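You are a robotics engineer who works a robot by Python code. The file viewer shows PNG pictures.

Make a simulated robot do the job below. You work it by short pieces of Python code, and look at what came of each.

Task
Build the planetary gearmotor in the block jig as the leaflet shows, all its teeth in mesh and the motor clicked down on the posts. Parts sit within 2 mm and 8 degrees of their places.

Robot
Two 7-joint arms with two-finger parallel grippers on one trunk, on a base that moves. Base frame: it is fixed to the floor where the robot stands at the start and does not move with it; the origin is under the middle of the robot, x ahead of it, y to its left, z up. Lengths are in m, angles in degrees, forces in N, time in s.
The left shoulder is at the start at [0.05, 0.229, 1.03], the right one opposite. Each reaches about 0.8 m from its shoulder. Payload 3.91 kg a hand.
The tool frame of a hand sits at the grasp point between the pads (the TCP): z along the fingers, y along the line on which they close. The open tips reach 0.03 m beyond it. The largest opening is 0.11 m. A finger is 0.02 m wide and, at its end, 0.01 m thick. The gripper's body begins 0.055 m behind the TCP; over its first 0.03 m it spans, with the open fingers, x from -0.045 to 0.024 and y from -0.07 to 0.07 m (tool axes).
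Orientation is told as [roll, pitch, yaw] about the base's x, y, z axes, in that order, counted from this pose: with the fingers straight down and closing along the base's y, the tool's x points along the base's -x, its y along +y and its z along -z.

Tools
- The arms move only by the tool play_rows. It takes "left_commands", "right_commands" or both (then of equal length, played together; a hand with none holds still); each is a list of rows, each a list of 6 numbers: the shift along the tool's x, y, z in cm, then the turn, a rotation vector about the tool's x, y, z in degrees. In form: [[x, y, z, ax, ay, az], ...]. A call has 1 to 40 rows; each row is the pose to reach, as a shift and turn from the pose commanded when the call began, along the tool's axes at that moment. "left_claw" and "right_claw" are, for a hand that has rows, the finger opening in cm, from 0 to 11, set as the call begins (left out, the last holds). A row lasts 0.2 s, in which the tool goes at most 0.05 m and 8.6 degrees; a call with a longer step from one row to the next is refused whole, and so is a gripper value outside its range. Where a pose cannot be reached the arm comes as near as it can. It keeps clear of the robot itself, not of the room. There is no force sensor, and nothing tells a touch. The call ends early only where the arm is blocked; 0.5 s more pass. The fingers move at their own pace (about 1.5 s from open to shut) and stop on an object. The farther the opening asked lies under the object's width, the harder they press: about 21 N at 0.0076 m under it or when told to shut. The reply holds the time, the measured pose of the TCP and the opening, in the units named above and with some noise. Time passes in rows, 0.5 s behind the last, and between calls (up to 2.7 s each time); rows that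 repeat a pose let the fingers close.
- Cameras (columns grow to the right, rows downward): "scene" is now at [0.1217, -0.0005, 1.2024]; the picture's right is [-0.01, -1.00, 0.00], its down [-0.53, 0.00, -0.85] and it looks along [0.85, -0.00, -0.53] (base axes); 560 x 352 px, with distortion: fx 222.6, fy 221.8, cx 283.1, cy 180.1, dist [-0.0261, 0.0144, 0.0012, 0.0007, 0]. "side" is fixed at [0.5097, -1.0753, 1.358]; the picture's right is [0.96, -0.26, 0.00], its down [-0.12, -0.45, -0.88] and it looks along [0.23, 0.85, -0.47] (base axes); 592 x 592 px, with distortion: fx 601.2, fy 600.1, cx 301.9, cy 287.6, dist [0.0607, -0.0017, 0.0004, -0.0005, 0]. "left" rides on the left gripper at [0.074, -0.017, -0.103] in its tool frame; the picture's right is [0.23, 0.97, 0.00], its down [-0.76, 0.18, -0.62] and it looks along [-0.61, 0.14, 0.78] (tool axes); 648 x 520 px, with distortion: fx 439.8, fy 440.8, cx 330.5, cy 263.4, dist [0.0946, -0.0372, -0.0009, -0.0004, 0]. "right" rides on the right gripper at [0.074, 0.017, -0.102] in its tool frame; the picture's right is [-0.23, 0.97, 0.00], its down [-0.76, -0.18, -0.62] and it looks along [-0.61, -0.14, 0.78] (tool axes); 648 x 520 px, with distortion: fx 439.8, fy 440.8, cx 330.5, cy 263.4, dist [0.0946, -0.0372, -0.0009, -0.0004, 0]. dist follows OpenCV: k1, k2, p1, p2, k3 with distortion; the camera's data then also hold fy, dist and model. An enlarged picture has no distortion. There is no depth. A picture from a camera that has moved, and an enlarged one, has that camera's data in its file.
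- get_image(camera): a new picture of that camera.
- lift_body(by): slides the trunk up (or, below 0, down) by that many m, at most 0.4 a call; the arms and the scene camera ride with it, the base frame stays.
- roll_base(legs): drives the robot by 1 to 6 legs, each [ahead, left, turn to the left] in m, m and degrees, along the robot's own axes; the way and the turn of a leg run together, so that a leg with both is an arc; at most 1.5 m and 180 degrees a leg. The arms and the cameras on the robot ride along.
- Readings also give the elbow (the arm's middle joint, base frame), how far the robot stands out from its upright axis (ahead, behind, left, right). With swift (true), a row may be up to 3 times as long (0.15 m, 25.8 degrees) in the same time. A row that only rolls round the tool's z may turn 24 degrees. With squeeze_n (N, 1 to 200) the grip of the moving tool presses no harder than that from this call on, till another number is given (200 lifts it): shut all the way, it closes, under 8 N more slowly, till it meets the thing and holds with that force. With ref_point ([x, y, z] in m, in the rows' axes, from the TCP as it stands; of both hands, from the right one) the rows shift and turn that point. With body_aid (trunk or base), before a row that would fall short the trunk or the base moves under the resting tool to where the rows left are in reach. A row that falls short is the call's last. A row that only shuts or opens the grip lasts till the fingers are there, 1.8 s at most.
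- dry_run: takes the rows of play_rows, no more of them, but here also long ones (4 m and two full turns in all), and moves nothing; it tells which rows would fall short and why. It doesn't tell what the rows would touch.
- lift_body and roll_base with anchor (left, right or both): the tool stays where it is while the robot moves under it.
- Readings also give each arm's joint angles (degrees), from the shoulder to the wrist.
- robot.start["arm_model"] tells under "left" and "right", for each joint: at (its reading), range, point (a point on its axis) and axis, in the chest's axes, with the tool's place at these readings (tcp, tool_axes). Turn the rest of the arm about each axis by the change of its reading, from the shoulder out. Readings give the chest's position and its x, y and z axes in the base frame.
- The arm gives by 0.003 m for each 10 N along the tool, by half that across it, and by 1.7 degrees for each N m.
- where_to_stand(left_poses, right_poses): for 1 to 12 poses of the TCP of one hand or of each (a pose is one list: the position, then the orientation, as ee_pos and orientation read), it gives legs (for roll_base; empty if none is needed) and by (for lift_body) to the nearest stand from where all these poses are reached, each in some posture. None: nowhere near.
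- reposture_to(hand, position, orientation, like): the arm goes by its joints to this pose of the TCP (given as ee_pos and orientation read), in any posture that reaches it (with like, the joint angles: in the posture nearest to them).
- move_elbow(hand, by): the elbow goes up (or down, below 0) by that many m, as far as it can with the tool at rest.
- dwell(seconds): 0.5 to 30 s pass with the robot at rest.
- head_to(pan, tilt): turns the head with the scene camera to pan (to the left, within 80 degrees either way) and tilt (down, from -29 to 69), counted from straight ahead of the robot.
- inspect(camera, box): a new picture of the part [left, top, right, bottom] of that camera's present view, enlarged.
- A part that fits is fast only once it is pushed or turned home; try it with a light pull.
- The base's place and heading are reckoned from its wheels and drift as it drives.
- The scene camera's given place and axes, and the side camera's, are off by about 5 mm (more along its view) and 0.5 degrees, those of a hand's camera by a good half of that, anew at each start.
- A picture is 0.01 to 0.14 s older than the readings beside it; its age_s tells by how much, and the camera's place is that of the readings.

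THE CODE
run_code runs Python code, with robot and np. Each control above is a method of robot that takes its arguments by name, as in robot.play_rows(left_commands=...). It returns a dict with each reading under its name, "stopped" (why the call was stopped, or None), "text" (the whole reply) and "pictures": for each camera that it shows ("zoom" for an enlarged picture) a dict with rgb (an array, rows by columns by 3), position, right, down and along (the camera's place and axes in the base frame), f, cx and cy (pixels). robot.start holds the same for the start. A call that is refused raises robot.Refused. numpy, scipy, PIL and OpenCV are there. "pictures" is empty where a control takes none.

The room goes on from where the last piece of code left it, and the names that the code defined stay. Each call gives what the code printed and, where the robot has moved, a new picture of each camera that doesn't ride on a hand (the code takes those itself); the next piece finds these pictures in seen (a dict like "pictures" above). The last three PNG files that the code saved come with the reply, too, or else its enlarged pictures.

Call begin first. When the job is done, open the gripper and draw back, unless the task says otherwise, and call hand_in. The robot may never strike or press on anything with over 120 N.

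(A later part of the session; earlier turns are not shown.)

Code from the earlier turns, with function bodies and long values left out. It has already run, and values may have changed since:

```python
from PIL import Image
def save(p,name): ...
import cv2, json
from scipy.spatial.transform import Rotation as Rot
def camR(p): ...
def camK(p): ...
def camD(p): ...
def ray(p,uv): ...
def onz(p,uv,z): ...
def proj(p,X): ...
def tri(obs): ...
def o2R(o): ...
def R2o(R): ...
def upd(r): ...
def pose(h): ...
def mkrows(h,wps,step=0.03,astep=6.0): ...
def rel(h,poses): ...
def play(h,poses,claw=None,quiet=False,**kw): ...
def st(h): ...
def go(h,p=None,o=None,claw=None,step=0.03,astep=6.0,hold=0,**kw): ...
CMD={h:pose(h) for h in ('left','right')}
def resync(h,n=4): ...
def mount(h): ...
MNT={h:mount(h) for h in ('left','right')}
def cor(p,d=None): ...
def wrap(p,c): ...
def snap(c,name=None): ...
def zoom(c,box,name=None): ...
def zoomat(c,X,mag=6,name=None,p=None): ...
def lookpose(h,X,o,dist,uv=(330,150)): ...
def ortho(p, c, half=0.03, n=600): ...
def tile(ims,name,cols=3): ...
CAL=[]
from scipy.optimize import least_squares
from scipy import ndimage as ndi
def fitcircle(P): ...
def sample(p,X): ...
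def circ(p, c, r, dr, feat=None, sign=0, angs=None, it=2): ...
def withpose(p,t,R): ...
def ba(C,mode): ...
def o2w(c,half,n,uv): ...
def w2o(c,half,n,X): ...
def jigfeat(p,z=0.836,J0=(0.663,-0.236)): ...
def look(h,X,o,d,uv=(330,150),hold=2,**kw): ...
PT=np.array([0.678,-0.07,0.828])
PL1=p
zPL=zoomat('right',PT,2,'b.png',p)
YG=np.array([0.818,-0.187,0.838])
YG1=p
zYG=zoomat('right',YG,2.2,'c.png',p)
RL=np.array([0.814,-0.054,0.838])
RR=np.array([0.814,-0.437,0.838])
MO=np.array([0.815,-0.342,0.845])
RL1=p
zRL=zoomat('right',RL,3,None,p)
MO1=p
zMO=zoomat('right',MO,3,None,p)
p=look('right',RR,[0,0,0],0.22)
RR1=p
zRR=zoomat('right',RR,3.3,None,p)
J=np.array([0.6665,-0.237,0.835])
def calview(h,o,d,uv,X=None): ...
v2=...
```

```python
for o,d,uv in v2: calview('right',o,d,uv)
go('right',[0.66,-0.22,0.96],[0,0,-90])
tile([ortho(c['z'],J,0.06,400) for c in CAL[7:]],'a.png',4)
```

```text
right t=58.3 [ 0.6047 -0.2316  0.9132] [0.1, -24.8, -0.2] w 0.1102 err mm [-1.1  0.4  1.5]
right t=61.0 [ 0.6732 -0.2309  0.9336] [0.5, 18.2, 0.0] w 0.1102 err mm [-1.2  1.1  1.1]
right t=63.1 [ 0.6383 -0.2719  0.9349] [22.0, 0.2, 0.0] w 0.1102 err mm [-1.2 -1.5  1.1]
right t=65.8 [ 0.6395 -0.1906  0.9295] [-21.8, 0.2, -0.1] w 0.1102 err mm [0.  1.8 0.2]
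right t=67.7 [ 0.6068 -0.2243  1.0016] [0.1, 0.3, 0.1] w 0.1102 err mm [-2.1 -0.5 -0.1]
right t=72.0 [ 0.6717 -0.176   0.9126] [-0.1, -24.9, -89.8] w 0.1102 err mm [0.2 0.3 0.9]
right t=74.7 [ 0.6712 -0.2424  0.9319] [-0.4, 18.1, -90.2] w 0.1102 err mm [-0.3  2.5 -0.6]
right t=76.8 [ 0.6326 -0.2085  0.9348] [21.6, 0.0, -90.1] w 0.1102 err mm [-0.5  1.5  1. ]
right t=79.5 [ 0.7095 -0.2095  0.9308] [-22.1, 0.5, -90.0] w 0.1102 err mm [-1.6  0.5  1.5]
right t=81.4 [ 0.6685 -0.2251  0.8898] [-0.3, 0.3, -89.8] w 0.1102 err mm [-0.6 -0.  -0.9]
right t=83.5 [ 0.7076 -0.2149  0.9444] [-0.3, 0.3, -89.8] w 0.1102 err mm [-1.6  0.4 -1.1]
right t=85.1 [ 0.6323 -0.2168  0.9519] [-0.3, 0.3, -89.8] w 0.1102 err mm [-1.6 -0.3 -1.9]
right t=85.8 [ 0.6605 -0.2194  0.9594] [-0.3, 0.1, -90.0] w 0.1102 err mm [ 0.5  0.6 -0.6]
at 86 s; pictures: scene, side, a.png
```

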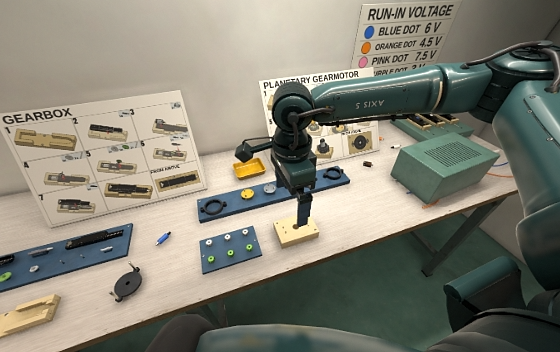

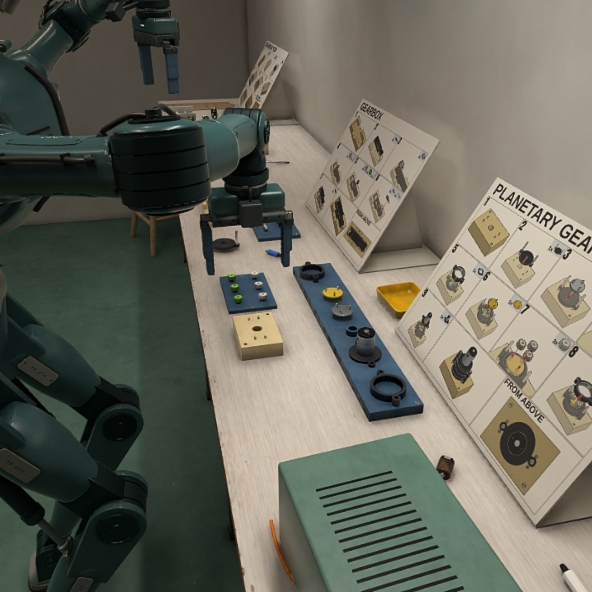

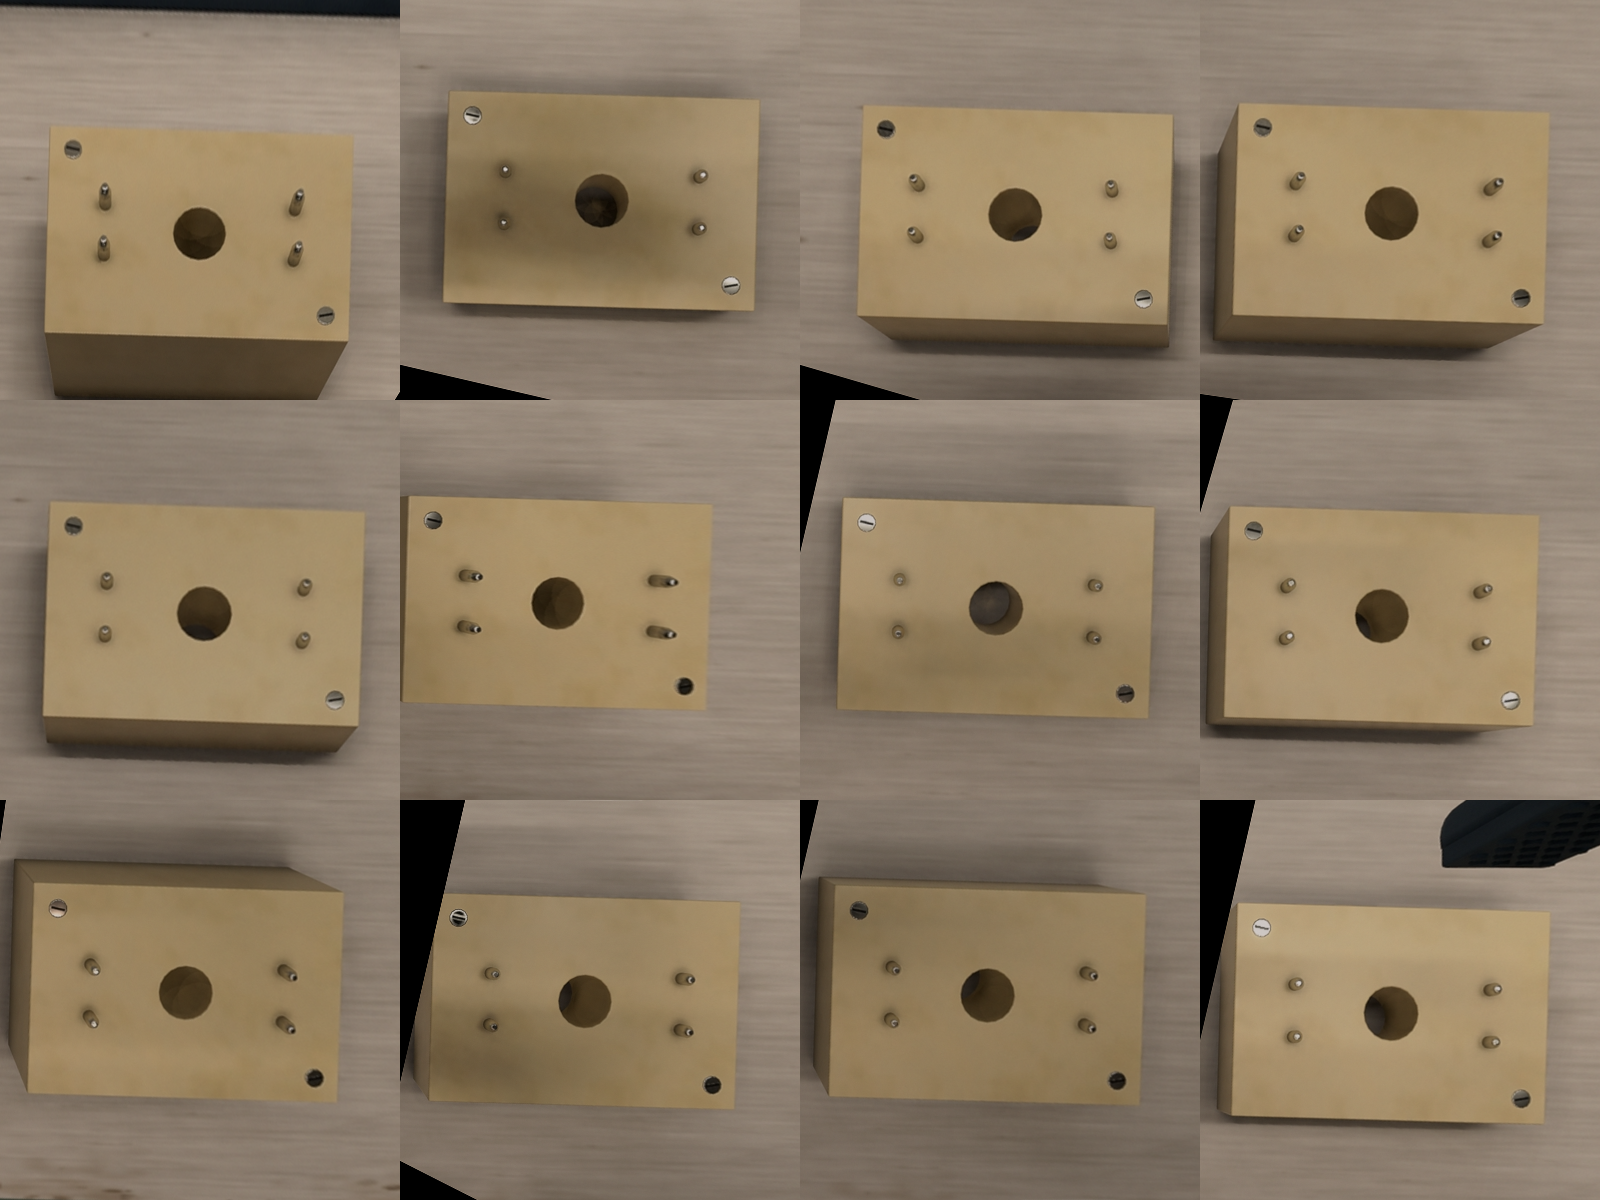

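```python
def Rz(a): a=np.radians(a); return np.array([[np.cos(a),-np.sin(a),0],[np.sin(a),np.cos(a),0],[0,0,1]])
def fproj(p,X):
    Xc=(np.atleast_2d(X)-np.array(p['position']))@camR(p); x=Xc[:,0]/Xc[:,2]; y=Xc[:,1]/Xc[:,2]
    k1,k2,p1,p2,k3=camD(p); r2=x*x+y*y; s=1+k1*r2+k2*r2**2+k3*r2**3
    xd=x*s+2*p1*x*y+p2*(r2+2*x*x); yd=y*s+p1*(r2+2*y*y)+2*p2*x*y
    return np.c_[p['f']*xd+p['cx'],p.get('fy',p['f'])*yd+p['cy']]
proj=lambda p,X: fproj(p,np.array(X,float))
def arc(c,r,a0=0,a1=360,n=60):
    a=np.radians(a0+(np.arange(n)+0.5)*(a1-a0)/n)
    return np.c_[c[0]+r*np.cos(a),c[1]+r*np.sin(a),np.full(n,c[2])],np.c_[-np.sin(a),np.cos(a),np.zeros(n)]
def seg(A,B,n=30):
    A,B=np.array(A,float),np.array(B,float); t=(np.arange(n)+0.5)/n
    return A+np.outer(t,B-A),np.tile((B-A)/np.linalg.norm(B-A),(n,1))
def cat(L): return np.vstack([l[0] for l in L]),np.vstack([l[1] for l in L])
def xf(M,t,R): return M[0]@R.T+t,M[1]@R.T
def feat_img(p):
    if 'F' not in p:
        I=p['rgb'].astype('f4'); p['F']=ndi.gaussian_filter(np.sqrt(I+4)*16,(0.8,0.8,0))
    return p['F']
def edges(p,M,rng,minq=2.0):
    X,T=M; uv=fproj(p,X); t=fproj(p,X+T*1e-4)-uv; t/=np.linalg.norm(t,axis=1,keepdims=True)+1e-12; n=np.c_[-t[:,1],t[:,0]]
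    s=np.arange(-rng-1,rng+1.01,0.25); F=feat_img(p); H,W=F.shape[:2]
    acc=0
    for dt in (-1.5,0,1.5):
        P=uv[:,None]+n[:,None]*s[None,:,None]+t[:,None]*dt
        acc=acc+np.stack([ndi.map_coordinates(F[...,k],[P[...,1],P[...,0]],order=1,mode='nearest') for k in range(3)],-1)/3
    g=np.linalg.norm(ndi.gaussian_filter1d(acc,2.0,axis=1,order=1),axis=2)*4
    gw=g*np.exp(-0.5*(s/(rng*1.0))**2)
    lm=np.zeros_like(g,bool); lm[:,4:-4]=(g[:,4:-4]>=g[:,3:-5])&(g[:,4:-4]>=g[:,5:-3])
    j=np.where(lm,gw,0).argmax(1); i=np.arange(len(j)); jj=np.clip(j,1,len(s)-2)
    a,b,c=g[i,jj-1],g[i,jj],g[i,jj+1]; off=np.clip(0.5*(a-c)/np.minimum(a-2*b+c,-1e-6),-1,1)*0.25
    m=uv+n*(s[jj]+off)[:,None]
    ok=lm[i,j]&(b>minq)&(uv[:,0]>rng+2)&(uv[:,0]<W-rng-3)&(uv[:,1]>rng+2)&(uv[:,1]<H-rng-3)
    return m,n,ok
def eres(p,M,E): m,n,ok=E; return ((fproj(p,M[0])-m)*n).sum(1)[ok]
def moved(p,x):  # x: shift in world (m), rotation vector in world about the camera
    return withpose(p,np.array(p['position'])+x[:3],Rot.from_rotvec(x[3:6]).as_matrix()@camR(p))
def overlay(p,Ms,scale=1,cols=((255,0,0),(0,255,255),(255,0,255),(0,255,0),(255,255,0)),gamma=1.0,E=None):
    I=p['rgb'] if gamma==1 else (255*(p['rgb']/255.)**gamma).astype('u1')
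    I=cv2.resize(I,None,fx=scale,fy=scale,interpolation=cv2.INTER_CUBIC).copy()
    for k,M in enumerate(Ms):
        for u,v in fproj(p,M[0] if isinstance(M,tuple) else M):
            if abs(u)<5000 and abs(v)<5000: cv2.circle(I,(int(round(((u+0.5)*scale-0.5)*16)),int(round(((v+0.5)*scale-0.5)*16))),14,cols[k%len(cols)],-1,cv2.LINE_AA,4)
    return I
JP=dict(a=0.0465,b=0.0317,r=0.0080,sx=0.0245,sy=0.0393,sr=0.0026); PSI=-1.6
def jigM(P=None,hole=True):
    P=P or JP; a,b=P['a'],P['b']; C=[(b,a,0),(-b,a,0),(-b,-a,0),(b,-a,0)]
    L=[seg(C[i],C[(i+1)%4],40) for i in range(4)]+[arc((s*P['sx'],s*P['sy'],0),P['sr'],n=20) for s in (1,-1)]
    if hole: L.append(arc((0,0,0),P['r'],n=40))
    return xf(cat(L),J,Rz(PSI))
def locate(p,M,rngs=(10,5,2.5,1.5),sp=0.01,sr=0.03,ret=False):
    feat_img(p); x=np.zeros(6)
    for rng in rngs:
        E=edges(moved(p,x),M,rng)
        s=least_squares(lambda x:np.r_[eres(moved(p,x),M,E),x[:3]/sp,x[3:]/sr],x,loss='cauchy',f_scale=max(rng/5,0.3),x_scale=[1e-3]*3+[1e-2]*3); x=s.x
    q=moved(p,x); q['E']=E; q['q']=(int((np.abs(s.fun[:-6])<0.7).sum()),round(float(np.median(np.abs(s.fun[:-6]))),2)); return q
def holeinit(p):
    O=ortho(p,J,0.025,250).astype('f4').mean(2)
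    k=np.zeros((101,101),'f4'); cv2.circle(k,(50,50),48,1,-1); cv2.circle(k,(50,50),40,0,-1)
    m=cv2.matchTemplate(O,k,cv2.TM_CCOEFF_NORMED); loc=cv2.minMaxLoc(m)[3]
    g=o2w(J,0.025,250,(loc[0]+50,loc[1]+50)); return moved(p,np.r_[J-g,0,0,0])
for c in CAL: c['L']=locate(holeinit(c['z']),jigM()); print(c['L']['q'],end=' ')
keys=['b','r','sx','sy','sr']
for it in range(4):
    def res(x):
        P=dict(JP); P.update(dict(zip(keys,x[:5]))); M=jigM(P)
        return np.concatenate([eres(moved(c['L'],x[5+6*i:11+6*i]),M,c['L']['E']) for i,c in enumerate(CAL)])
    s=least_squares(res,np.r_[[JP[k] for k in keys],np.zeros(6*len(CAL))],loss='cauchy',f_scale=0.4,x_scale=1e-3,max_nfev=15)
    JP.update(dict(zip(keys,s.x[:5])))
    for i,c in enumerate(CAL): c['L']=locate(moved(c['L'],s.x[5+6*i:11+6*i]),jigM(),rngs=(4,2,1.5),sp=1,sr=1)
    print(JP,[c['L']['q'] for c in CAL])
tile([overlay(c['L'],[jigM()]) for c in CAL[6:12]],'a.png',3)
```

```text
(207, 0.19) (221, 0.08) (175, 0.2) (150, 0.14) (214, 0.11) (167, 0.12) (195, 0.14) (216, 0.12) (225, 0.14) (225, 0.1) (221, 0.09) (219, 0.11) (221, 0.13) (205, 0.26) (220, 0.11) (226, 0.08) (187, 0.2) (222, 0.14) (205, 0.14) {'a': 0.0465, 'b': np.float64(0.031591837339102716), 'r': np.float64(0.007971771395690783), 'sx': np.float64(0.02445908644063189), 'sy': np.float64(0.03943293210891857), 'sr': np.float64(0.0025844263049143107)} [(211, 0.22), (216, 0.09), (193, 0.16), (161, 0.15), (222, 0.09), (182, 0.15), (190, 0.15), (216, 0.14), (218, 0.19), (226, 0.09), (218, 0.08), (219, 0.1), (222, 0.12), (215, 0.17), (227, 0.08), (221, 0.08), (204, 0.16), (223, 0.11), (213, 0.13)]
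{'a': 0.0465, 'b': np.float64(0.03159159033859469), 'r': np.float64(0.007971945251125214), 'sx': np.float64(0.02446681357878552), 'sy': np.float64(0.03950712652162752), 'sr': np.float64(0.002557894805677112)} [(210, 0.22), (214, 0.09), (193, 0.16), (162, 0.15), (224, 0.09), (184, 0.14), (187, 0.15), (217, 0.17), (214, 0.2), (224, 0.1), (218, 0.08), (216, 0.1), (221, 0.12), (219, 0.17), (226, 0.08), (226, 0.07), (204, 0.15), (219, 0.1), (214, 0.12)]
{'a': 0.0465, 'b': np.float64(0.03159200687915282), 'r': np.float64(0.007971830068288957), 'sx': np.float64(0.02447344190976265), 'sy': np.float64(0.039559897140961586), 'sr': np.float64(0.0025236567222867777)} [(210, 0.22), (209, 0.09), (194, 0.16), (164, 0.15), (225, 0.09), (182, 0.14), (187, 0.15), (216, 0.17), (217, 0.2), (223, 0.1), (214, 0.08), (213, 0.1), (220, 0.12), (224, 0.16), (226, 0.08), (223, 0.07), (205, 0.15), (221, 0.1), (219, 0.13)]
{'a': 0.0465, 'b': np.float64(0.03159211827969074), 'r': np.float64(0.00797171490995154), 'sx': np.float64(0.02447463827685732), 'sy': np.float64(0.039593906295419666), 'sr': np.float64(0.0024990195226266914)} [(212, 0.22), (210, 0.09), (196, 0.16), (169, 0.15), (224, 0.09), (182, 0.15), (185, 0.14), (209, 0.14), (211, 0.19), (224, 0.1), (213, 0.07), (215, 0.1), (221, 0.12), (224, 0.17), (228, 0.08), (225, 0.08), (208, 0.16), (224, 0.1), (221, 0.13)]
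at 86 s; pictures: a.png
```

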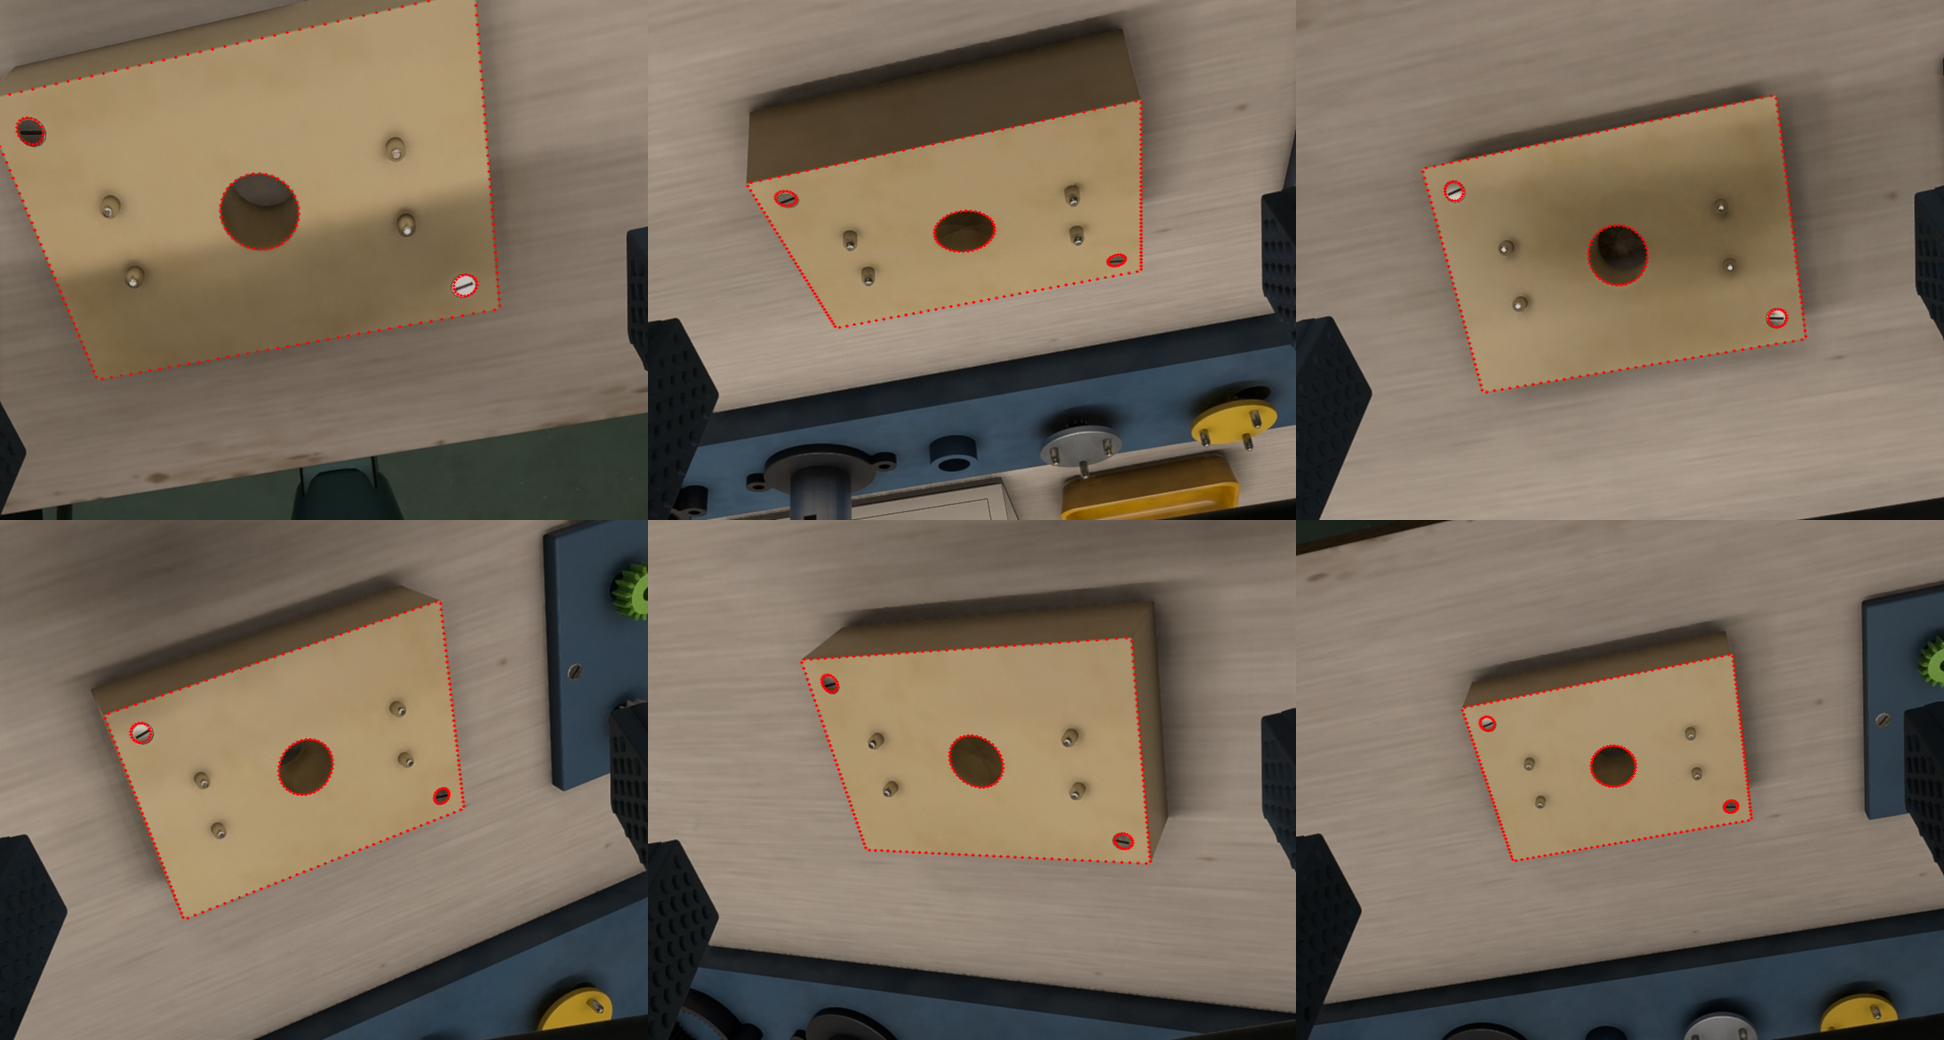

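```python
def handeye(C,mode,show=True):
    def src(c):
        p=c['z']
        if mode=='cam': return p['raw']['position'],camR(p['raw'])
        tt,RR=c['cmd'] if mode=='cmd' else p['hand'][c['h']]; return tt+RR@MNT[c['h']][0],RR@MNT[c['h']][1]
    def res(x):
        e=[]
        for c in C:
            t,R=src(c); t=t+R@x[:3]; R=R@Rot.from_rotvec(x[3:6]).as_matrix()
            L=c['L']; Jc=camR(L).T@(J-L['position'])*(1+x[12]); RJ=R@camR(L).T
            e.append(np.r_[(t+R@Jc-J-x[6:9])*1000,np.degrees(Rot.from_matrix(RJ@Rot.from_rotvec(x[9:12]).as_matrix().T).as_rotvec())*3])
        return np.concatenate(e)
    s=least_squares(res,np.zeros(13),x_scale=1e-3); x=s.x; E=s.fun.reshape(-1,6)/[1,1,1,3,3,3]
    cov=np.linalg.inv(s.jac.T@s.jac)*np.mean(s.fun**2); sd=np.sqrt(np.diag(cov))
    print(mode,'mount mm',x[:3]*1000,'deg',np.degrees(x[3:6]),'J',J+x[6:9],'rot',np.degrees(x[9:12]),'scale',x[12],'\n rms',E.std(0),'sd',sd*1000)
    if mode!='cam': print(' mount t',MNT[C[0]['h']][0]+MNT[C[0]['h']][1]@x[:3])
    if show: print(np.round(E,2))
    return x
for m in ('cam','cmd','meas'): x=handeye(CAL,m)
```

```text
cam mount mm [ 2.4878 -0.2563 -5.1751] deg [-0.071  -0.0776 -0.0609] J [ 0.6667 -0.2366  0.8249] rot [ 0.0488 -0.0518 -0.0553] scale 0.07237564490644569 
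 rms [0.6429 0.6054 0.408  0.1788 0.1148 0.0824] sd [0.3216 0.3918 0.8354 0.7901 1.5682 1.8982 0.1437 0.1417 0.457  0.8031 0.8053 2.3503 3.5916]
[[ 0.77  1.75 -0.25 -0.05 -0.3  -0.05]
 [-0.65  0.16  0.64 -0.19 -0.03 -0.03]
 [ 0.21 -0.37  0.59  0.11 -0.08 -0.  ]
 [ 0.65 -0.14  0.61  0.07  0.25 -0.06]
 [ 0.55  0.29 -0.64 -0.08 -0.07  0.13]
 [ 0.12  0.03 -0.22 -0.07 -0.07  0.01]
 [ 1.1  -0.34 -0.12 -0.22 -0.12  0.15]
 [ 0.85  0.34 -0.49 -0.06  0.01 -0.04]
 [ 0.34  0.18 -0.07  0.6   0.04  0.16]
 [-0.19 -0.23  0.31 -0.08  0.07 -0.04]
 [-0.42 -0.32  0.51  0.06  0.05  0.07]
 [-0.11 -0.67 -0.1   0.01 -0.06 -0.16]
 [-0.54  1.05 -0.5  -0.14  0.02 -0.02]
 [-1.4  -0.    0.21  0.08 -0.08 -0.02]
 [-0.24  0.55  0.13  0.12  0.1   0.03]
 [-0.79 -0.54 -0.46  0.02  0.09 -0.15]
 [ 0.5  -0.51 -0.06 -0.18  0.11  0.02]
 [ 0.   -0.43 -0.46 -0.13 -0.05 -0.02]
 [-0.75 -0.8   0.38  0.16  0.13  0.03]]
cmd mount mm [ 2.6524  0.4641 -5.825 ] deg [ 0.0094 -0.1839 -0.1713] J [ 0.6677 -0.2389  0.8252] rot [-0.1804 -0.2501 -0.0578] scale 0.06928258610527493 
 rms [0.9231 0.5559 0.7576 0.1845 0.1483 0.1093] sd [0.4137 0.5053 1.0757 1.0182 2.0232 2.4459 0.1852 0.1825 0.5888 1.0349 1.0377 3.03   4.6273]
 mount t [ 0.0761  0.0206 -0.1063]
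[[-1.17  0.4  -1.47 -0.11 -0.32  0.05]
 [ 0.47 -0.27 -0.14 -0.32  0.22 -0.23]
 [-0.07 -0.05 -0.2   0.21 -0.19  0.02]
 [-0.72  0.06 -0.93 -0.03  0.24 -0.02]
 [-2.37  0.07 -0.42 -0.2  -0.05 -0.03]
 [-0.13  0.54  0.25 -0.15  0.02  0.09]
 [-0.31 -0.11  0.18 -0.06 -0.15  0.01]
 [ 0.2   0.77 -0.53  0.05  0.05 -0.  ]
 [-0.11 -1.05 -0.17  0.4   0.1   0.3 ]
 [ 0.24  0.85  0.04 -0.06  0.07  0.03]
 [-1.   -0.84 -0.54  0.07  0.12  0.09]
 [ 1.2   0.22 -0.07 -0.04 -0.21 -0.1 ]
 [-0.6  -0.15  0.59 -0.05  0.14 -0.16]
 [ 0.21 -0.85  0.45  0.12 -0.16  0.09]
 [-0.15 -0.37 -0.72  0.25  0.    0.1 ]
 [ 1.13 -0.63  0.02 -0.26  0.08 -0.06]
 [ 0.6   0.45  0.3  -0.09  0.06 -0.05]
 [ 1.75  0.15  1.35 -0.01 -0.1  -0.06]
 [ 0.83  0.82  1.99  0.31  0.09 -0.06]]
meas mount mm [ 2.6837  0.7239 -6.8695] deg [-0.0039 -0.2246 -0.0152] J [ 0.6666 -0.2382  0.8253] rot [ 0.045  -0.037  -0.1859] scale 0.07482229814520149 
 rms [0.5229 0.5707 0.6735 0.2071 0.1164 0.0757] sd [0.3441 0.4198 0.8923 0.8438 1.6748 2.0256 0.1535 0.1513 0.4893 0.8577 0.86   2.509  3.8357]
 mount t [ 0.0766  0.0208 -0.1073]
[[-0.67 -0.79 -0.27  0.02 -0.26 -0.07]
 [ 0.29  0.9   0.36 -0.16  0.04 -0.05]
 [ 0.44 -0.04 -0.17  0.07  0.03  0.  ]
 [ 0.82  0.02 -0.14  0.01  0.26 -0.03]
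 [-1.14 -0.13  0.33 -0.16 -0.03  0.05]
 [-0.49 -0.06 -1.04 -0.09 -0.   -0.13]
 [-0.37  0.59  0.56 -0.25 -0.14 -0.01]
 [ 0.05  0.3   0.56  0.03  0.01 -0.14]
 [-0.49  0.11  0.61  0.66  0.05  0.11]
 [-0.09 -1.44  0.75 -0.23  0.08  0.01]
 [-0.18  0.42 -0.82  0.1   0.03 -0.01]
 [-0.36 -0.7  -1.07 -0.11 -0.15 -0.02]
 [ 0.68 -0.64  1.21 -0.2  -0.09  0.02]
 [ 0.24  0.96 -0.39 -0.04 -0.   -0.02]
 [-0.38  0.16 -0.26  0.05  0.13 -0.02]
 [ 0.38 -0.15  1.13 -0.07 -0.1  -0.06]
 [ 0.81 -0.05 -0.74 -0.04  0.09  0.13]
 [ 0.49  0.23 -0.04  0.03 -0.07  0.12]
 [-0.04  0.31 -0.55  0.36  0.12  0.12]]
at 86 s; pictures: none, as the robot has not moved
```

```python
k=0.05/0.0465; Jold=J.copy(); PSIold=PSI
JP={kk:v*k for kk,v in JP.items()}; JP['b']=0.034; print(JP)
J=np.array([0.6667,-0.2382,0.825]); PSI=-1.75
for c in CAL:
    L=c['L']; Rr=Rz(PSI-PSIold); c['L']=locate(withpose(L,J+Rr@(L['position']-Jold)*k,Rr@camR(L)),jigM(),rngs=(2,1.5),sp=1,sr=1)
xc=handeye(CAL,'cam',False); xm=handeye(CAL,'meas',False); xk=handeye(CAL,'cmd',False)
pf=zoom('right',[440,100,600,228]); pg=zoom('right',[90,180,250,308])
tile([overlay(pf,[],gamma=0.5),overlay(pg,[],gamma=0.5)],'a.png')
zs=zoomat('side',[0.659,-0.247,0.84],5)
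zs2=locate(holeinit(zs),jigM(),sp=0.02,sr=0.02); print(zs2['q'],zs2['position'],Rot.from_matrix(camR(zs2)@camR(zs).T).as_rotvec(degrees=True))
Image.fromarray(overlay(zs2,[jigM()],2)).save('b.png')
```

```text
{'a': 0.05000000000000001, 'b': 0.034, 'r': np.float64(0.008571736462313486), 'sx': np.float64(0.026316815351459487), 'sy': np.float64(0.04257409279077384), 'sr': np.float64(0.0026871177662652597)}
cam mount mm [ 2.6048 -0.3618 -5.2653] deg [-0.1045 -0.1071 -0.0618] J [ 0.6667 -0.2367  0.8249] rot [-0.018  -0.0302  0.0746] scale -0.00289062083805099 
 rms [0.648  0.6071 0.4134 0.16   0.1311 0.0819] sd [0.3208 0.3905 0.833  0.7876 1.5637 1.8915 0.1433 0.1412 0.4556 0.8005 0.8027 2.3427 3.3292]
meas mount mm [ 2.8014  0.6186 -6.9603] deg [-0.0374 -0.2541 -0.0162] J [ 0.6666 -0.2382  0.8253] rot [-0.0216 -0.0154 -0.056 ] scale -0.0006138742091312187 
 rms [0.5275 0.5757 0.6725 0.1851 0.1345 0.0853] sd [0.3429 0.4179 0.8888 0.8401 1.6682 2.0163 0.1529 0.1507 0.4872 0.854  0.8563 2.4981 3.5515]
 mount t [ 0.0767  0.0209 -0.1073]
cmd mount mm [ 2.7701  0.3594 -5.9181] deg [-0.0242 -0.2136 -0.1718] J [ 0.6677 -0.2389  0.8252] rot [-0.2474 -0.2283  0.0713] scale -0.0057521993597221535 
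 rms [0.9267 0.551  0.7444 0.167  0.157  0.108 ] sd [0.4094 0.4995 1.0641 1.0067 2.0011 2.4177 0.1831 0.1804 0.5823 1.0232 1.026  2.9959 4.2545]
 mount t [ 0.0763  0.0208 -0.1063]
(217, 0.08) [ 0.5067 -1.0791  1.3623] [-0.2792 -0.2597 -0.4004]
at 86 s; pictures: a.png, b.png
```

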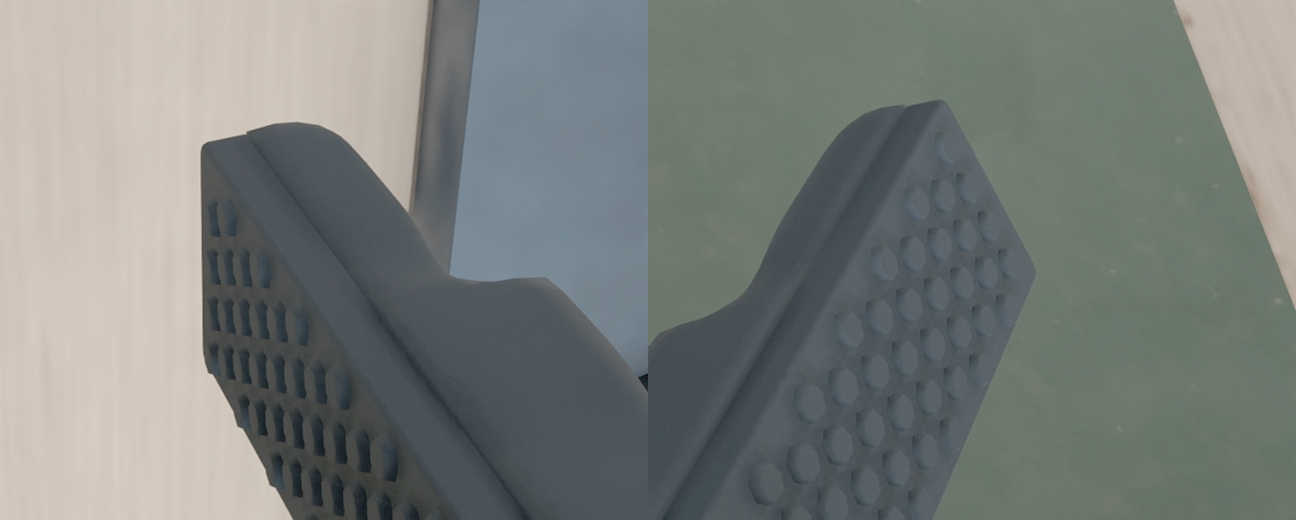

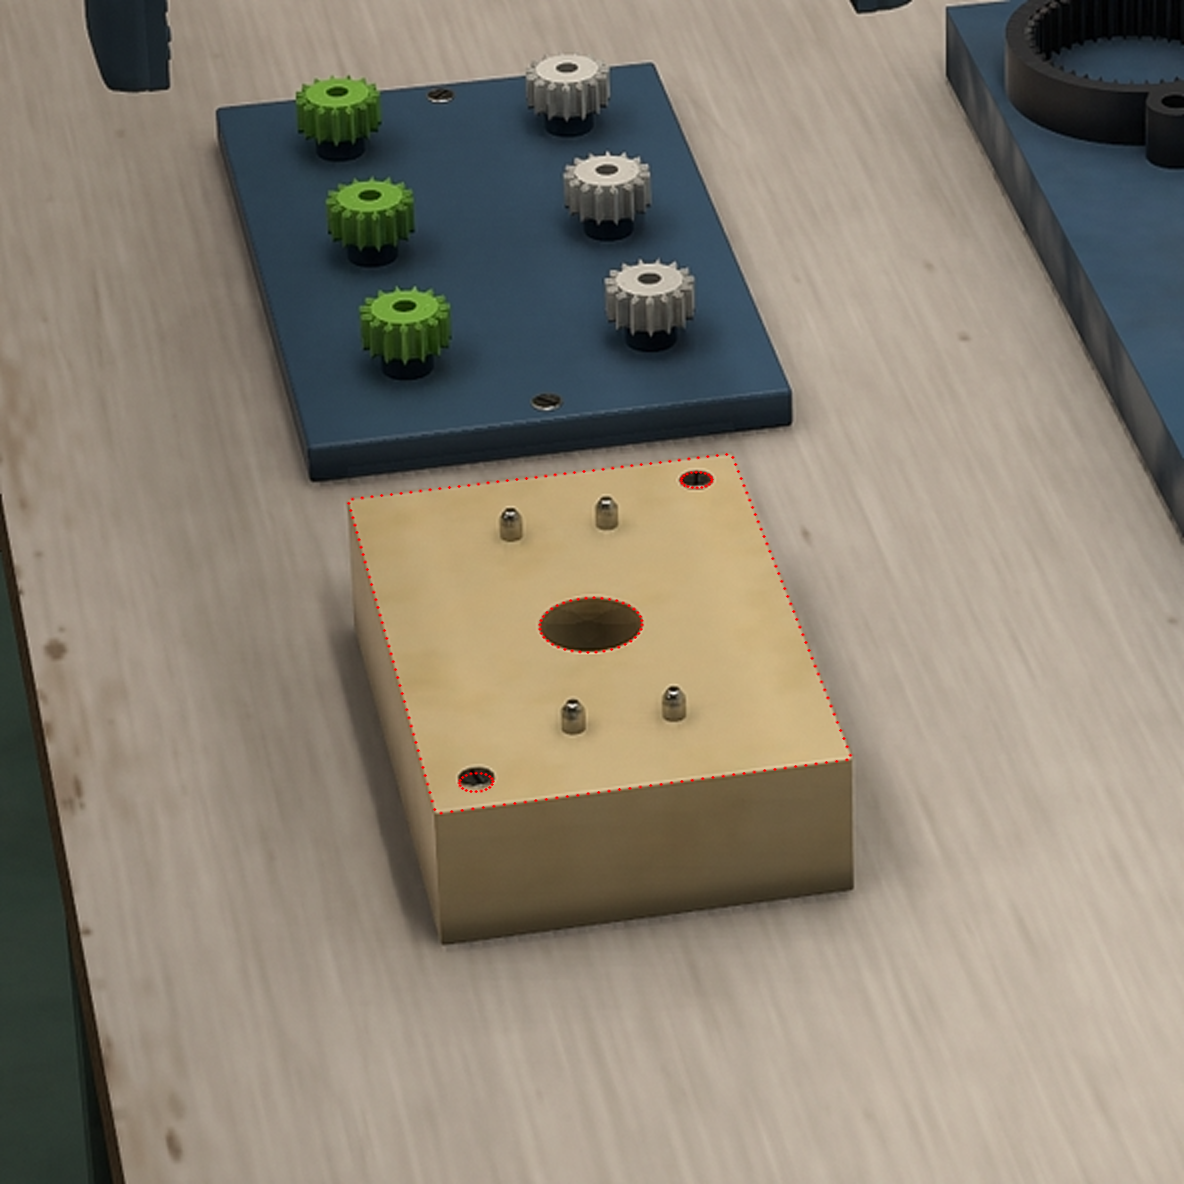

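```python
MT={}
MT['right']=(MNT['right'][0]+MNT['right'][1]@xm[:3],MNT['right'][1]@Rot.from_rotvec(xm[3:6]).as_matrix())
def intool(p,h='right'): return withpose(p,MT[h][0],MT[h][1])
for p,uvs,y in ((pf,[(202,143),(205,370)],0.0551),(pg,[(294,99),(389,273)],-0.0551)):
    for uv in uvs:
        o,d=ray(intool(p),uv); print('on y plane',(o+d*(y-o[1])/d[1])*1000,' on z=30',(o+d*(0.03-o[2])/d[2])*1000)
```

```text
on y plane [11.9502 55.1    24.3464]  on z=30 [ 9.169  56.5692 30.    ]
on y plane [-8.211  55.1    24.5839]  on z=30 [-11.6988  56.505   30.    ]
on y plane [ 10.839  -55.1     27.8187]  on z=30 [  9.7756 -56.3273  30.    ]
on y plane [ -8.5358 -55.1     27.8682]  on z=30 [ -9.8804 -56.299   30.    ]
at 86 s; pictures: none, as the robot has not moved
```

```python
def jigM(P=None,hole=True,p=None):
    P=P or JP; a,b=P['a'],P['b']; C=np.array([(b,a,0),(-b,a,0),(-b,-a,0),(b,-a,0)])
    L=[seg(C[i],C[(i+1)%4],40) for i in range(4)]+[arc((s*P['sx'],s*P['sy'],0.0003),P['sr'],n=14) for s in (1,-1)]
    if hole: L.append(arc((0,0,0),P['r'],n=40))
    return xf(cat(L),J,Rz(PSI))
zs2=locate(zs2,jigM(),rngs=(2,1.5),sp=0.02,sr=0.02); SIDE=(zs2['position'].copy(),camR(zs2).copy()); print(SIDE[0],zs2['q'])
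CAMOFF={'right':(xc[:6],J-np.array([0.6667,-0.2367,0.8249]))}
def cor(p):
    c=p['cam']
    if c=='side': return withpose(p,*SIDE)
    if c in MT:
        d,off=CAMOFF[c]; R=camR(p['raw']); t1=p['raw']['position']+R@d[:3]+off; R1=R@Rot.from_rotvec(d[3:]).as_matrix()
        tt,RR=p['hand'][c]; t2=tt+RR@MT[c][0]+MOFF[c]; R2=RR@MT[c][1]
        return withpose(p,(t1+t2)/2,Rot.from_matrix([R1,R2]).mean().as_matrix())
    return p
MOFF={'right':np.zeros(3)}
# re-base the commanded frame on the jig frame
CMD['right']=(CMD['right'][0]-np.array([0.001,-0.0007,0.0002]),Rot.from_rotvec([0.25,0.23,-0.05],degrees=True).as_matrix()@CMD['right'][1])
zPL,zYG,zRL,zRR,zMO,PL1,YG1,RL1,RR1,MO1=[cor(q) for q in (zPL,zYG,zRL,zRR,zMO,PL1,YG1,RL1,RR1,MO1)]
sPL=zoomat('side',[0.68,-0.07,0.82],6); sYG=zoomat('side',[0.82,-0.19,0.83],6); sRL=zoomat('side',[0.82,-0.06,0.83],6); sMO=zoomat('side',[0.82,-0.36,0.84],6); sRR=zoomat('side',[0.82,-0.44,0.83],6)
def show(p,box,s=3,gamma=0.7,Ms=(),grid=True):
    I=overlay(p,Ms,s,gamma=gamma)[box[1]*s:box[3]*s,box[0]*s:box[2]*s].copy()
    if grid:
        for u in range(-(-box[0]//20)*20,box[2],20):
            x=int((u+0.5-box[0])*s); cv2.line(I,(x,0),(x,6),(255,255,255),1); cv2.putText(I,str(u),(x-10,18),0,0.35,(255,255,255),1)
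        for v in range(-(-box[1]//20)*20,box[3],20):
            y=int((v+0.5-box[1])*s); cv2.line(I,(0,y),(6,y),(255,255,255),1); cv2.putText(I,str(v),(8,y+4),0,0.35,(255,255,255),1)
    return I
def crop(p,X,half,s=3,gamma=0.7,Ms=(),grid=True):
    u,v=proj(p,X)[0]; H,W=p['rgb'].shape[:2]; hp=int(half*p['f']/np.linalg.norm(np.array(X)-p['position']))
    return show(p,[max(0,int(u)-hp),max(0,int(v)-hp),min(W,int(u)+hp),min(H,int(v)+hp)],s,gamma,Ms,grid)
tile([crop(sPL,[0.68,-0.07,0.82],0.05),crop(sYG,[0.82,-0.19,0.83],0.05)],'a.png',2)
tile([crop(sMO,[0.82,-0.345,0.845],0.04,gamma=0.5),crop(sRR,[0.82,-0.44,0.83],0.04,gamma=0.5)],'b.png',2)
```

```text
[ 0.5062 -1.0791  1.3619] (217, 0.07)
at 86 s; pictures: a.png, b.png
```

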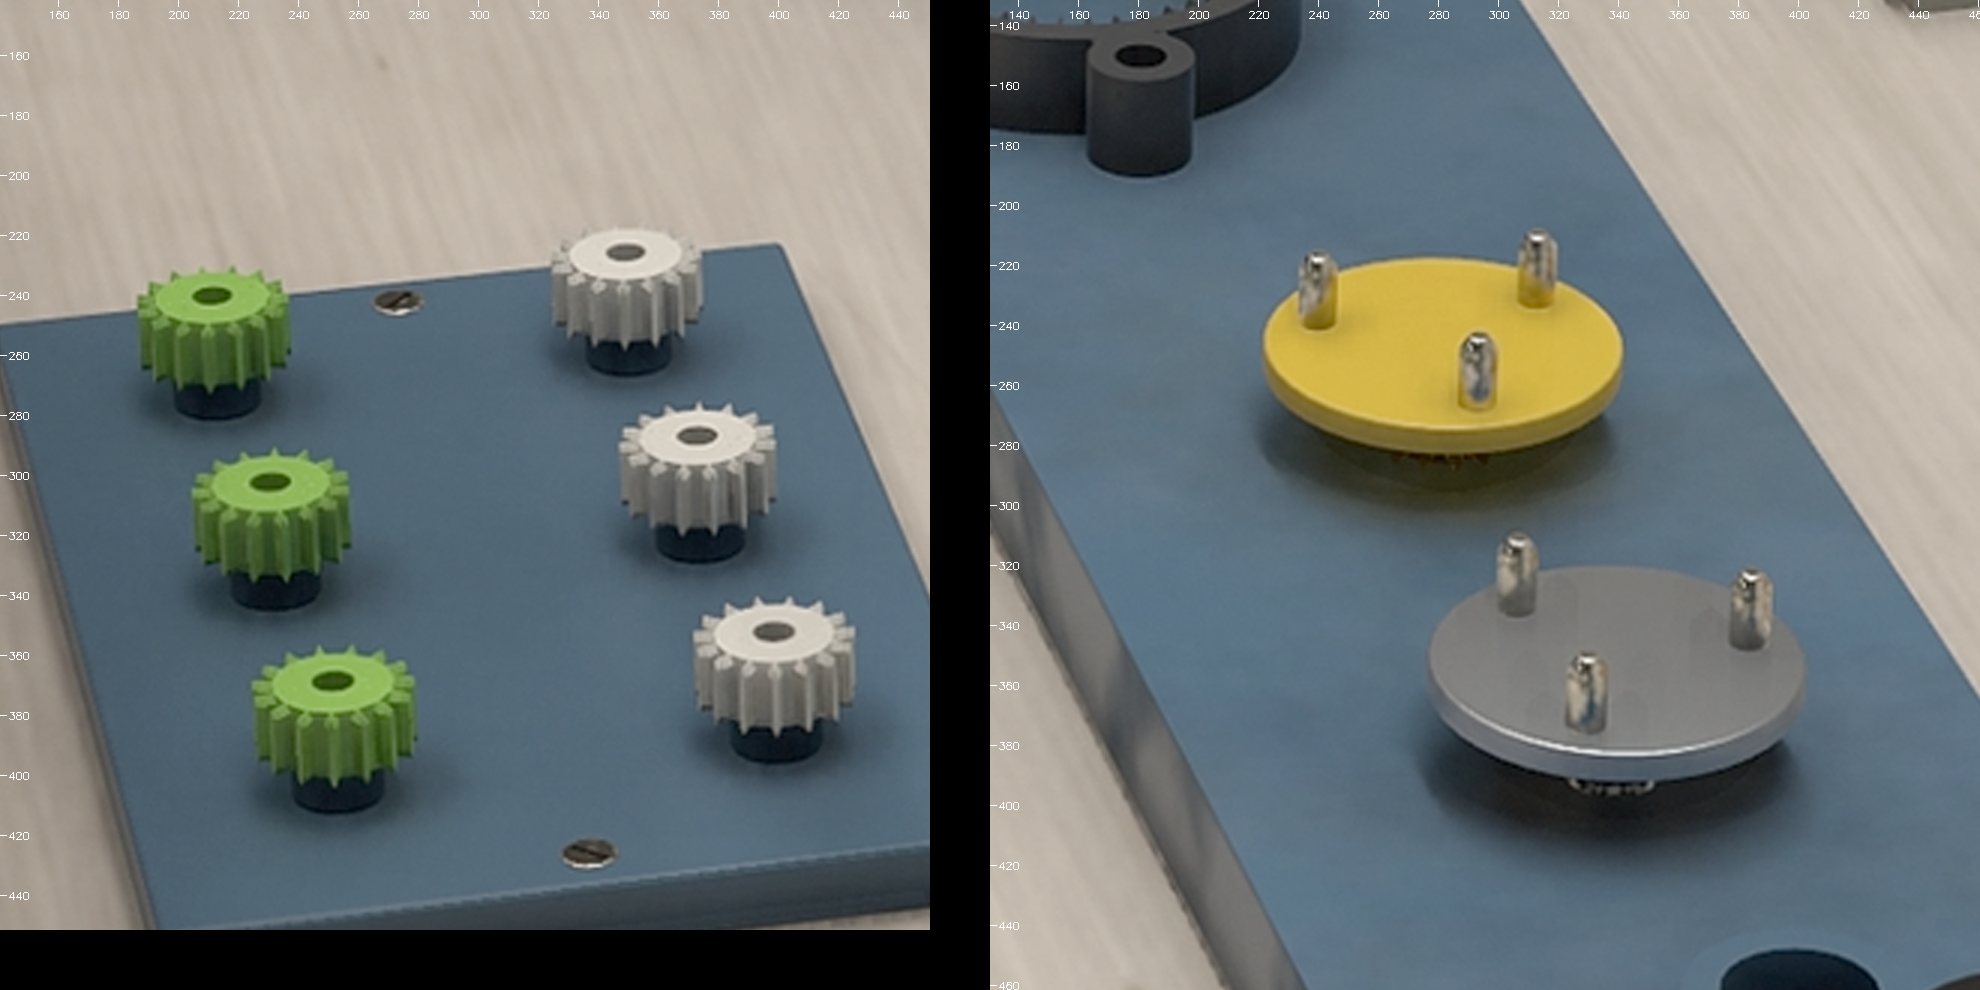

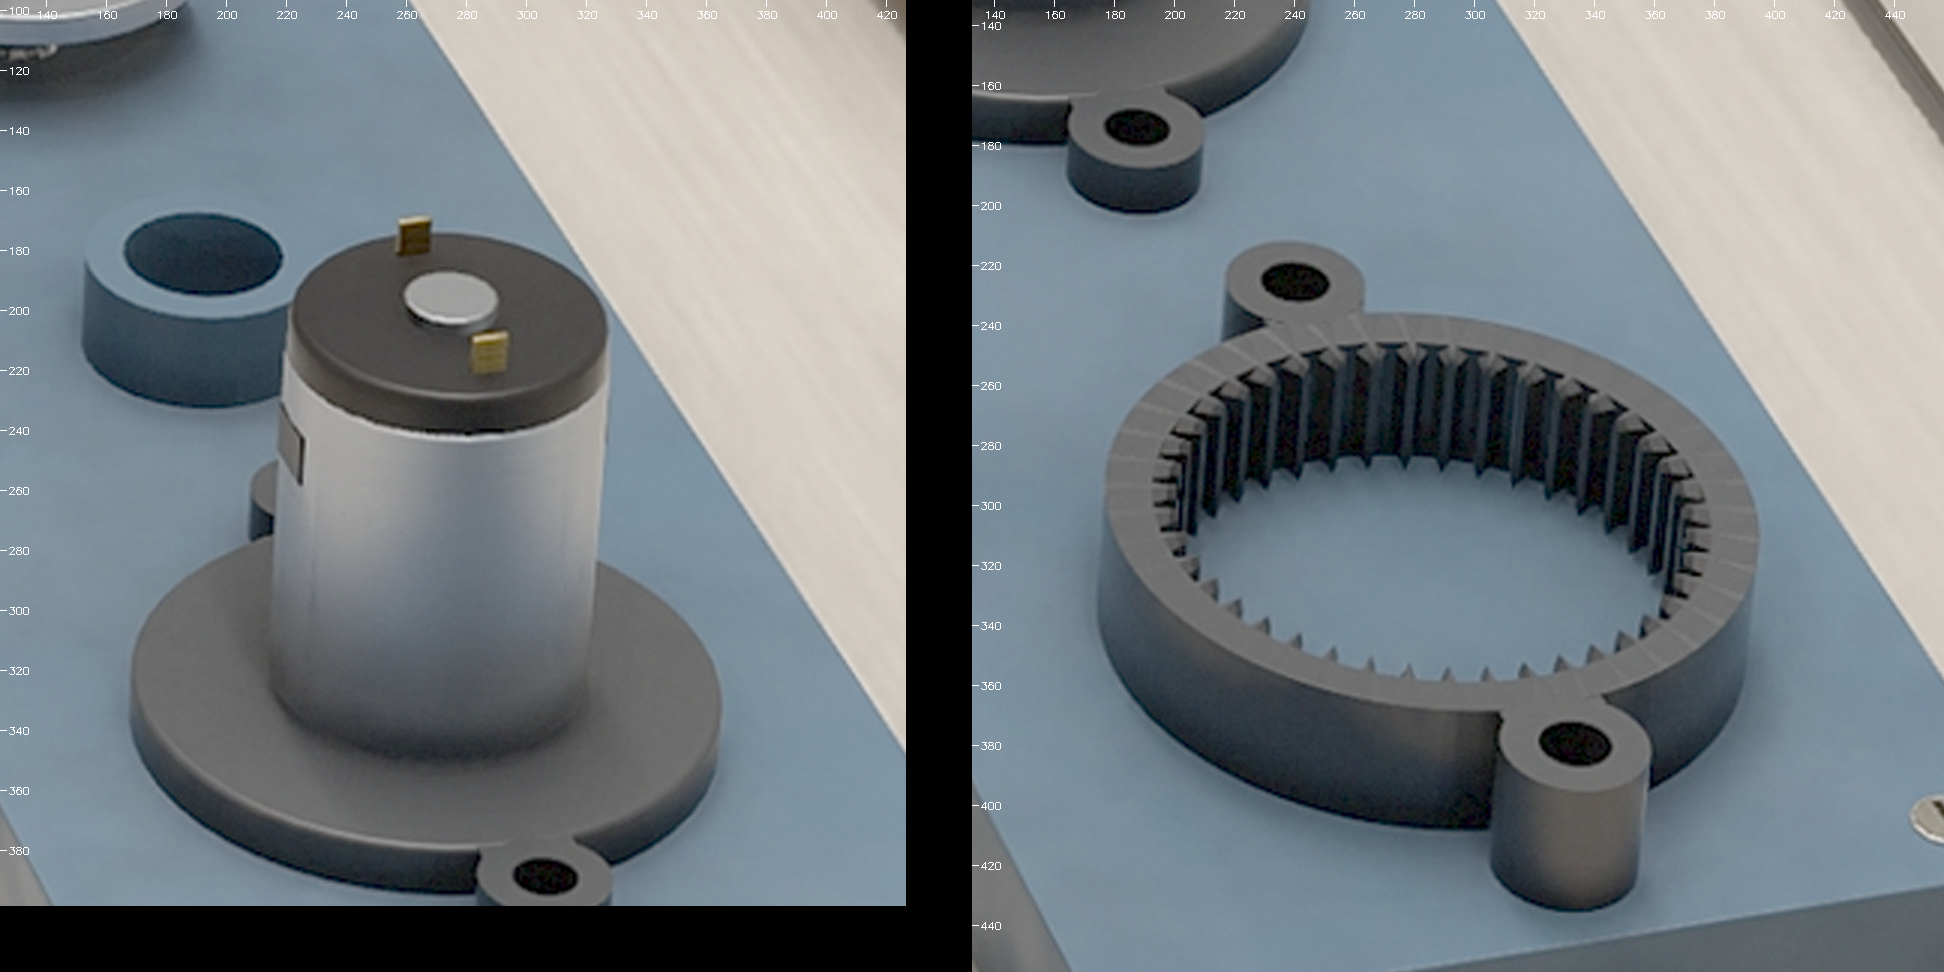

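```python
def camaz(p,c): d=np.array(p['position'])-np.array(c); return np.degrees(np.arctan2(d[1],d[0]))
def near(az,c,r,w=85,n=30): return arc(c,r,az-w,az+w,n)
def far(az,c,r,w=85,n=30): return arc(c,r,az+180-w,az+180+w,n)
def sil(az,c,r,z0,z1,n=10):
    L=[]
    for s in (-90,90):
        a=np.radians(az+s); L.append(seg([c[0]+r*np.cos(a),c[1]+r*np.sin(a),z0],[c[0]+r*np.cos(a),c[1]+r*np.sin(a),z1],n))
    return cat(L)
def fit(mf,x0,pics,rngs=(8,4,2,1.5),sig=None,xs=1e-3,minq=2.0,verbose=True):
    x0=np.array(x0,float); x=x0.copy(); sig=np.full(len(x),0.02) if sig is None else np.array(sig,float)
    for p in pics: feat_img(p)
    for rng in rngs:
        Es=[edges(p,mf(x,p),rng,minq) for p in pics]
        s=least_squares(lambda x:np.concatenate([eres(p,mf(x,p),E) for p,E in zip(pics,Es)]+[(x-x0)/sig]),x,loss='cauchy',f_scale=max(rng/4,0.4),x_scale=xs); x=s.x
    if verbose:
        print('  fit',[(int(E[2].sum()),len(E[2]),round(float(np.median(np.abs(eres(p,mf(x,p),E)))),2) if E[2].any() else None) for p,E in zip(pics,Es)])
    return x
# planets: hole centres
ph=[(100,195),(307,153),(525,108),(167,378),(347,346),(538,313)]; psd=[(251.3,368.3),(230.3,302),(211,240),(398.5,352),(373,286.5),(349,225.5)]
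PLN=[]
for a,b in zip(ph,psd):
    X,e=tri([(zPL,a),(sPL,b)]); PLN.append(X); print('planet',X,np.round(e,4))
for n,a,b in [('grey',(zYG,(169,290)),(sYG,(339.5,352))),('yel',(zYG,(494,236)),(sYG,(281.5,246))),('motor top',(zMO,(324,320)),(sMO,(275,195.5))),('motor ear',(zMO,(161,252)),(sMO,(306.5,388))),('ringR ear',(zRR,(136,293)),(sRR,(333.5,379.5))),('ringR ear2',(zRR,(518,221)),(sRR,(240,225.5))),('ringL ear',(zRL,(144,277)),(sYG,(181,150)))]:
    print(n,*tri([a,b]))
```

```text
planet [ 0.6568 -0.1133  0.8204] [0.0007 0.0007]
planet [ 0.6583 -0.068   0.8201] [0.0006 0.0006]
planet [ 0.6597 -0.0228  0.8199] [0.0006 0.0006]
planet [ 0.7032 -0.1149  0.8204] [0.0005 0.0005]
planet [ 0.7046 -0.0697  0.8203] [0.0005 0.0005]
planet [ 0.7062 -0.0243  0.82  ] [0.0004 0.0004]
grey [ 0.8226 -0.22    0.827 ] [0.0010231175108929406, 0.0010231175108927977]
yel [ 0.8271 -0.1517  0.8258] [0.0011233681754887683, 0.0011233681754885302]
motor top [ 0.8192 -0.3424  0.8594] [0.0007133520993706388, 0.0007133520993710454]
motor ear [ 0.8183 -0.3735  0.8199] [0.0007340532476082049, 0.0007340532476083019]
ringR ear [ 0.8179 -0.4681  0.8262] [0.00016266446247741758, 0.00016266446247731746]
ringR ear2 [ 0.8199 -0.4057  0.8261] [6.0645528465854925e-05, 6.064552846599261e-05]
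ringL ear [ 0.8159 -0.0823  0.8266] [0.0005795516630764307, 0.000579551663076316]
at 86 s; pictures: none, as the robot has not moved
```

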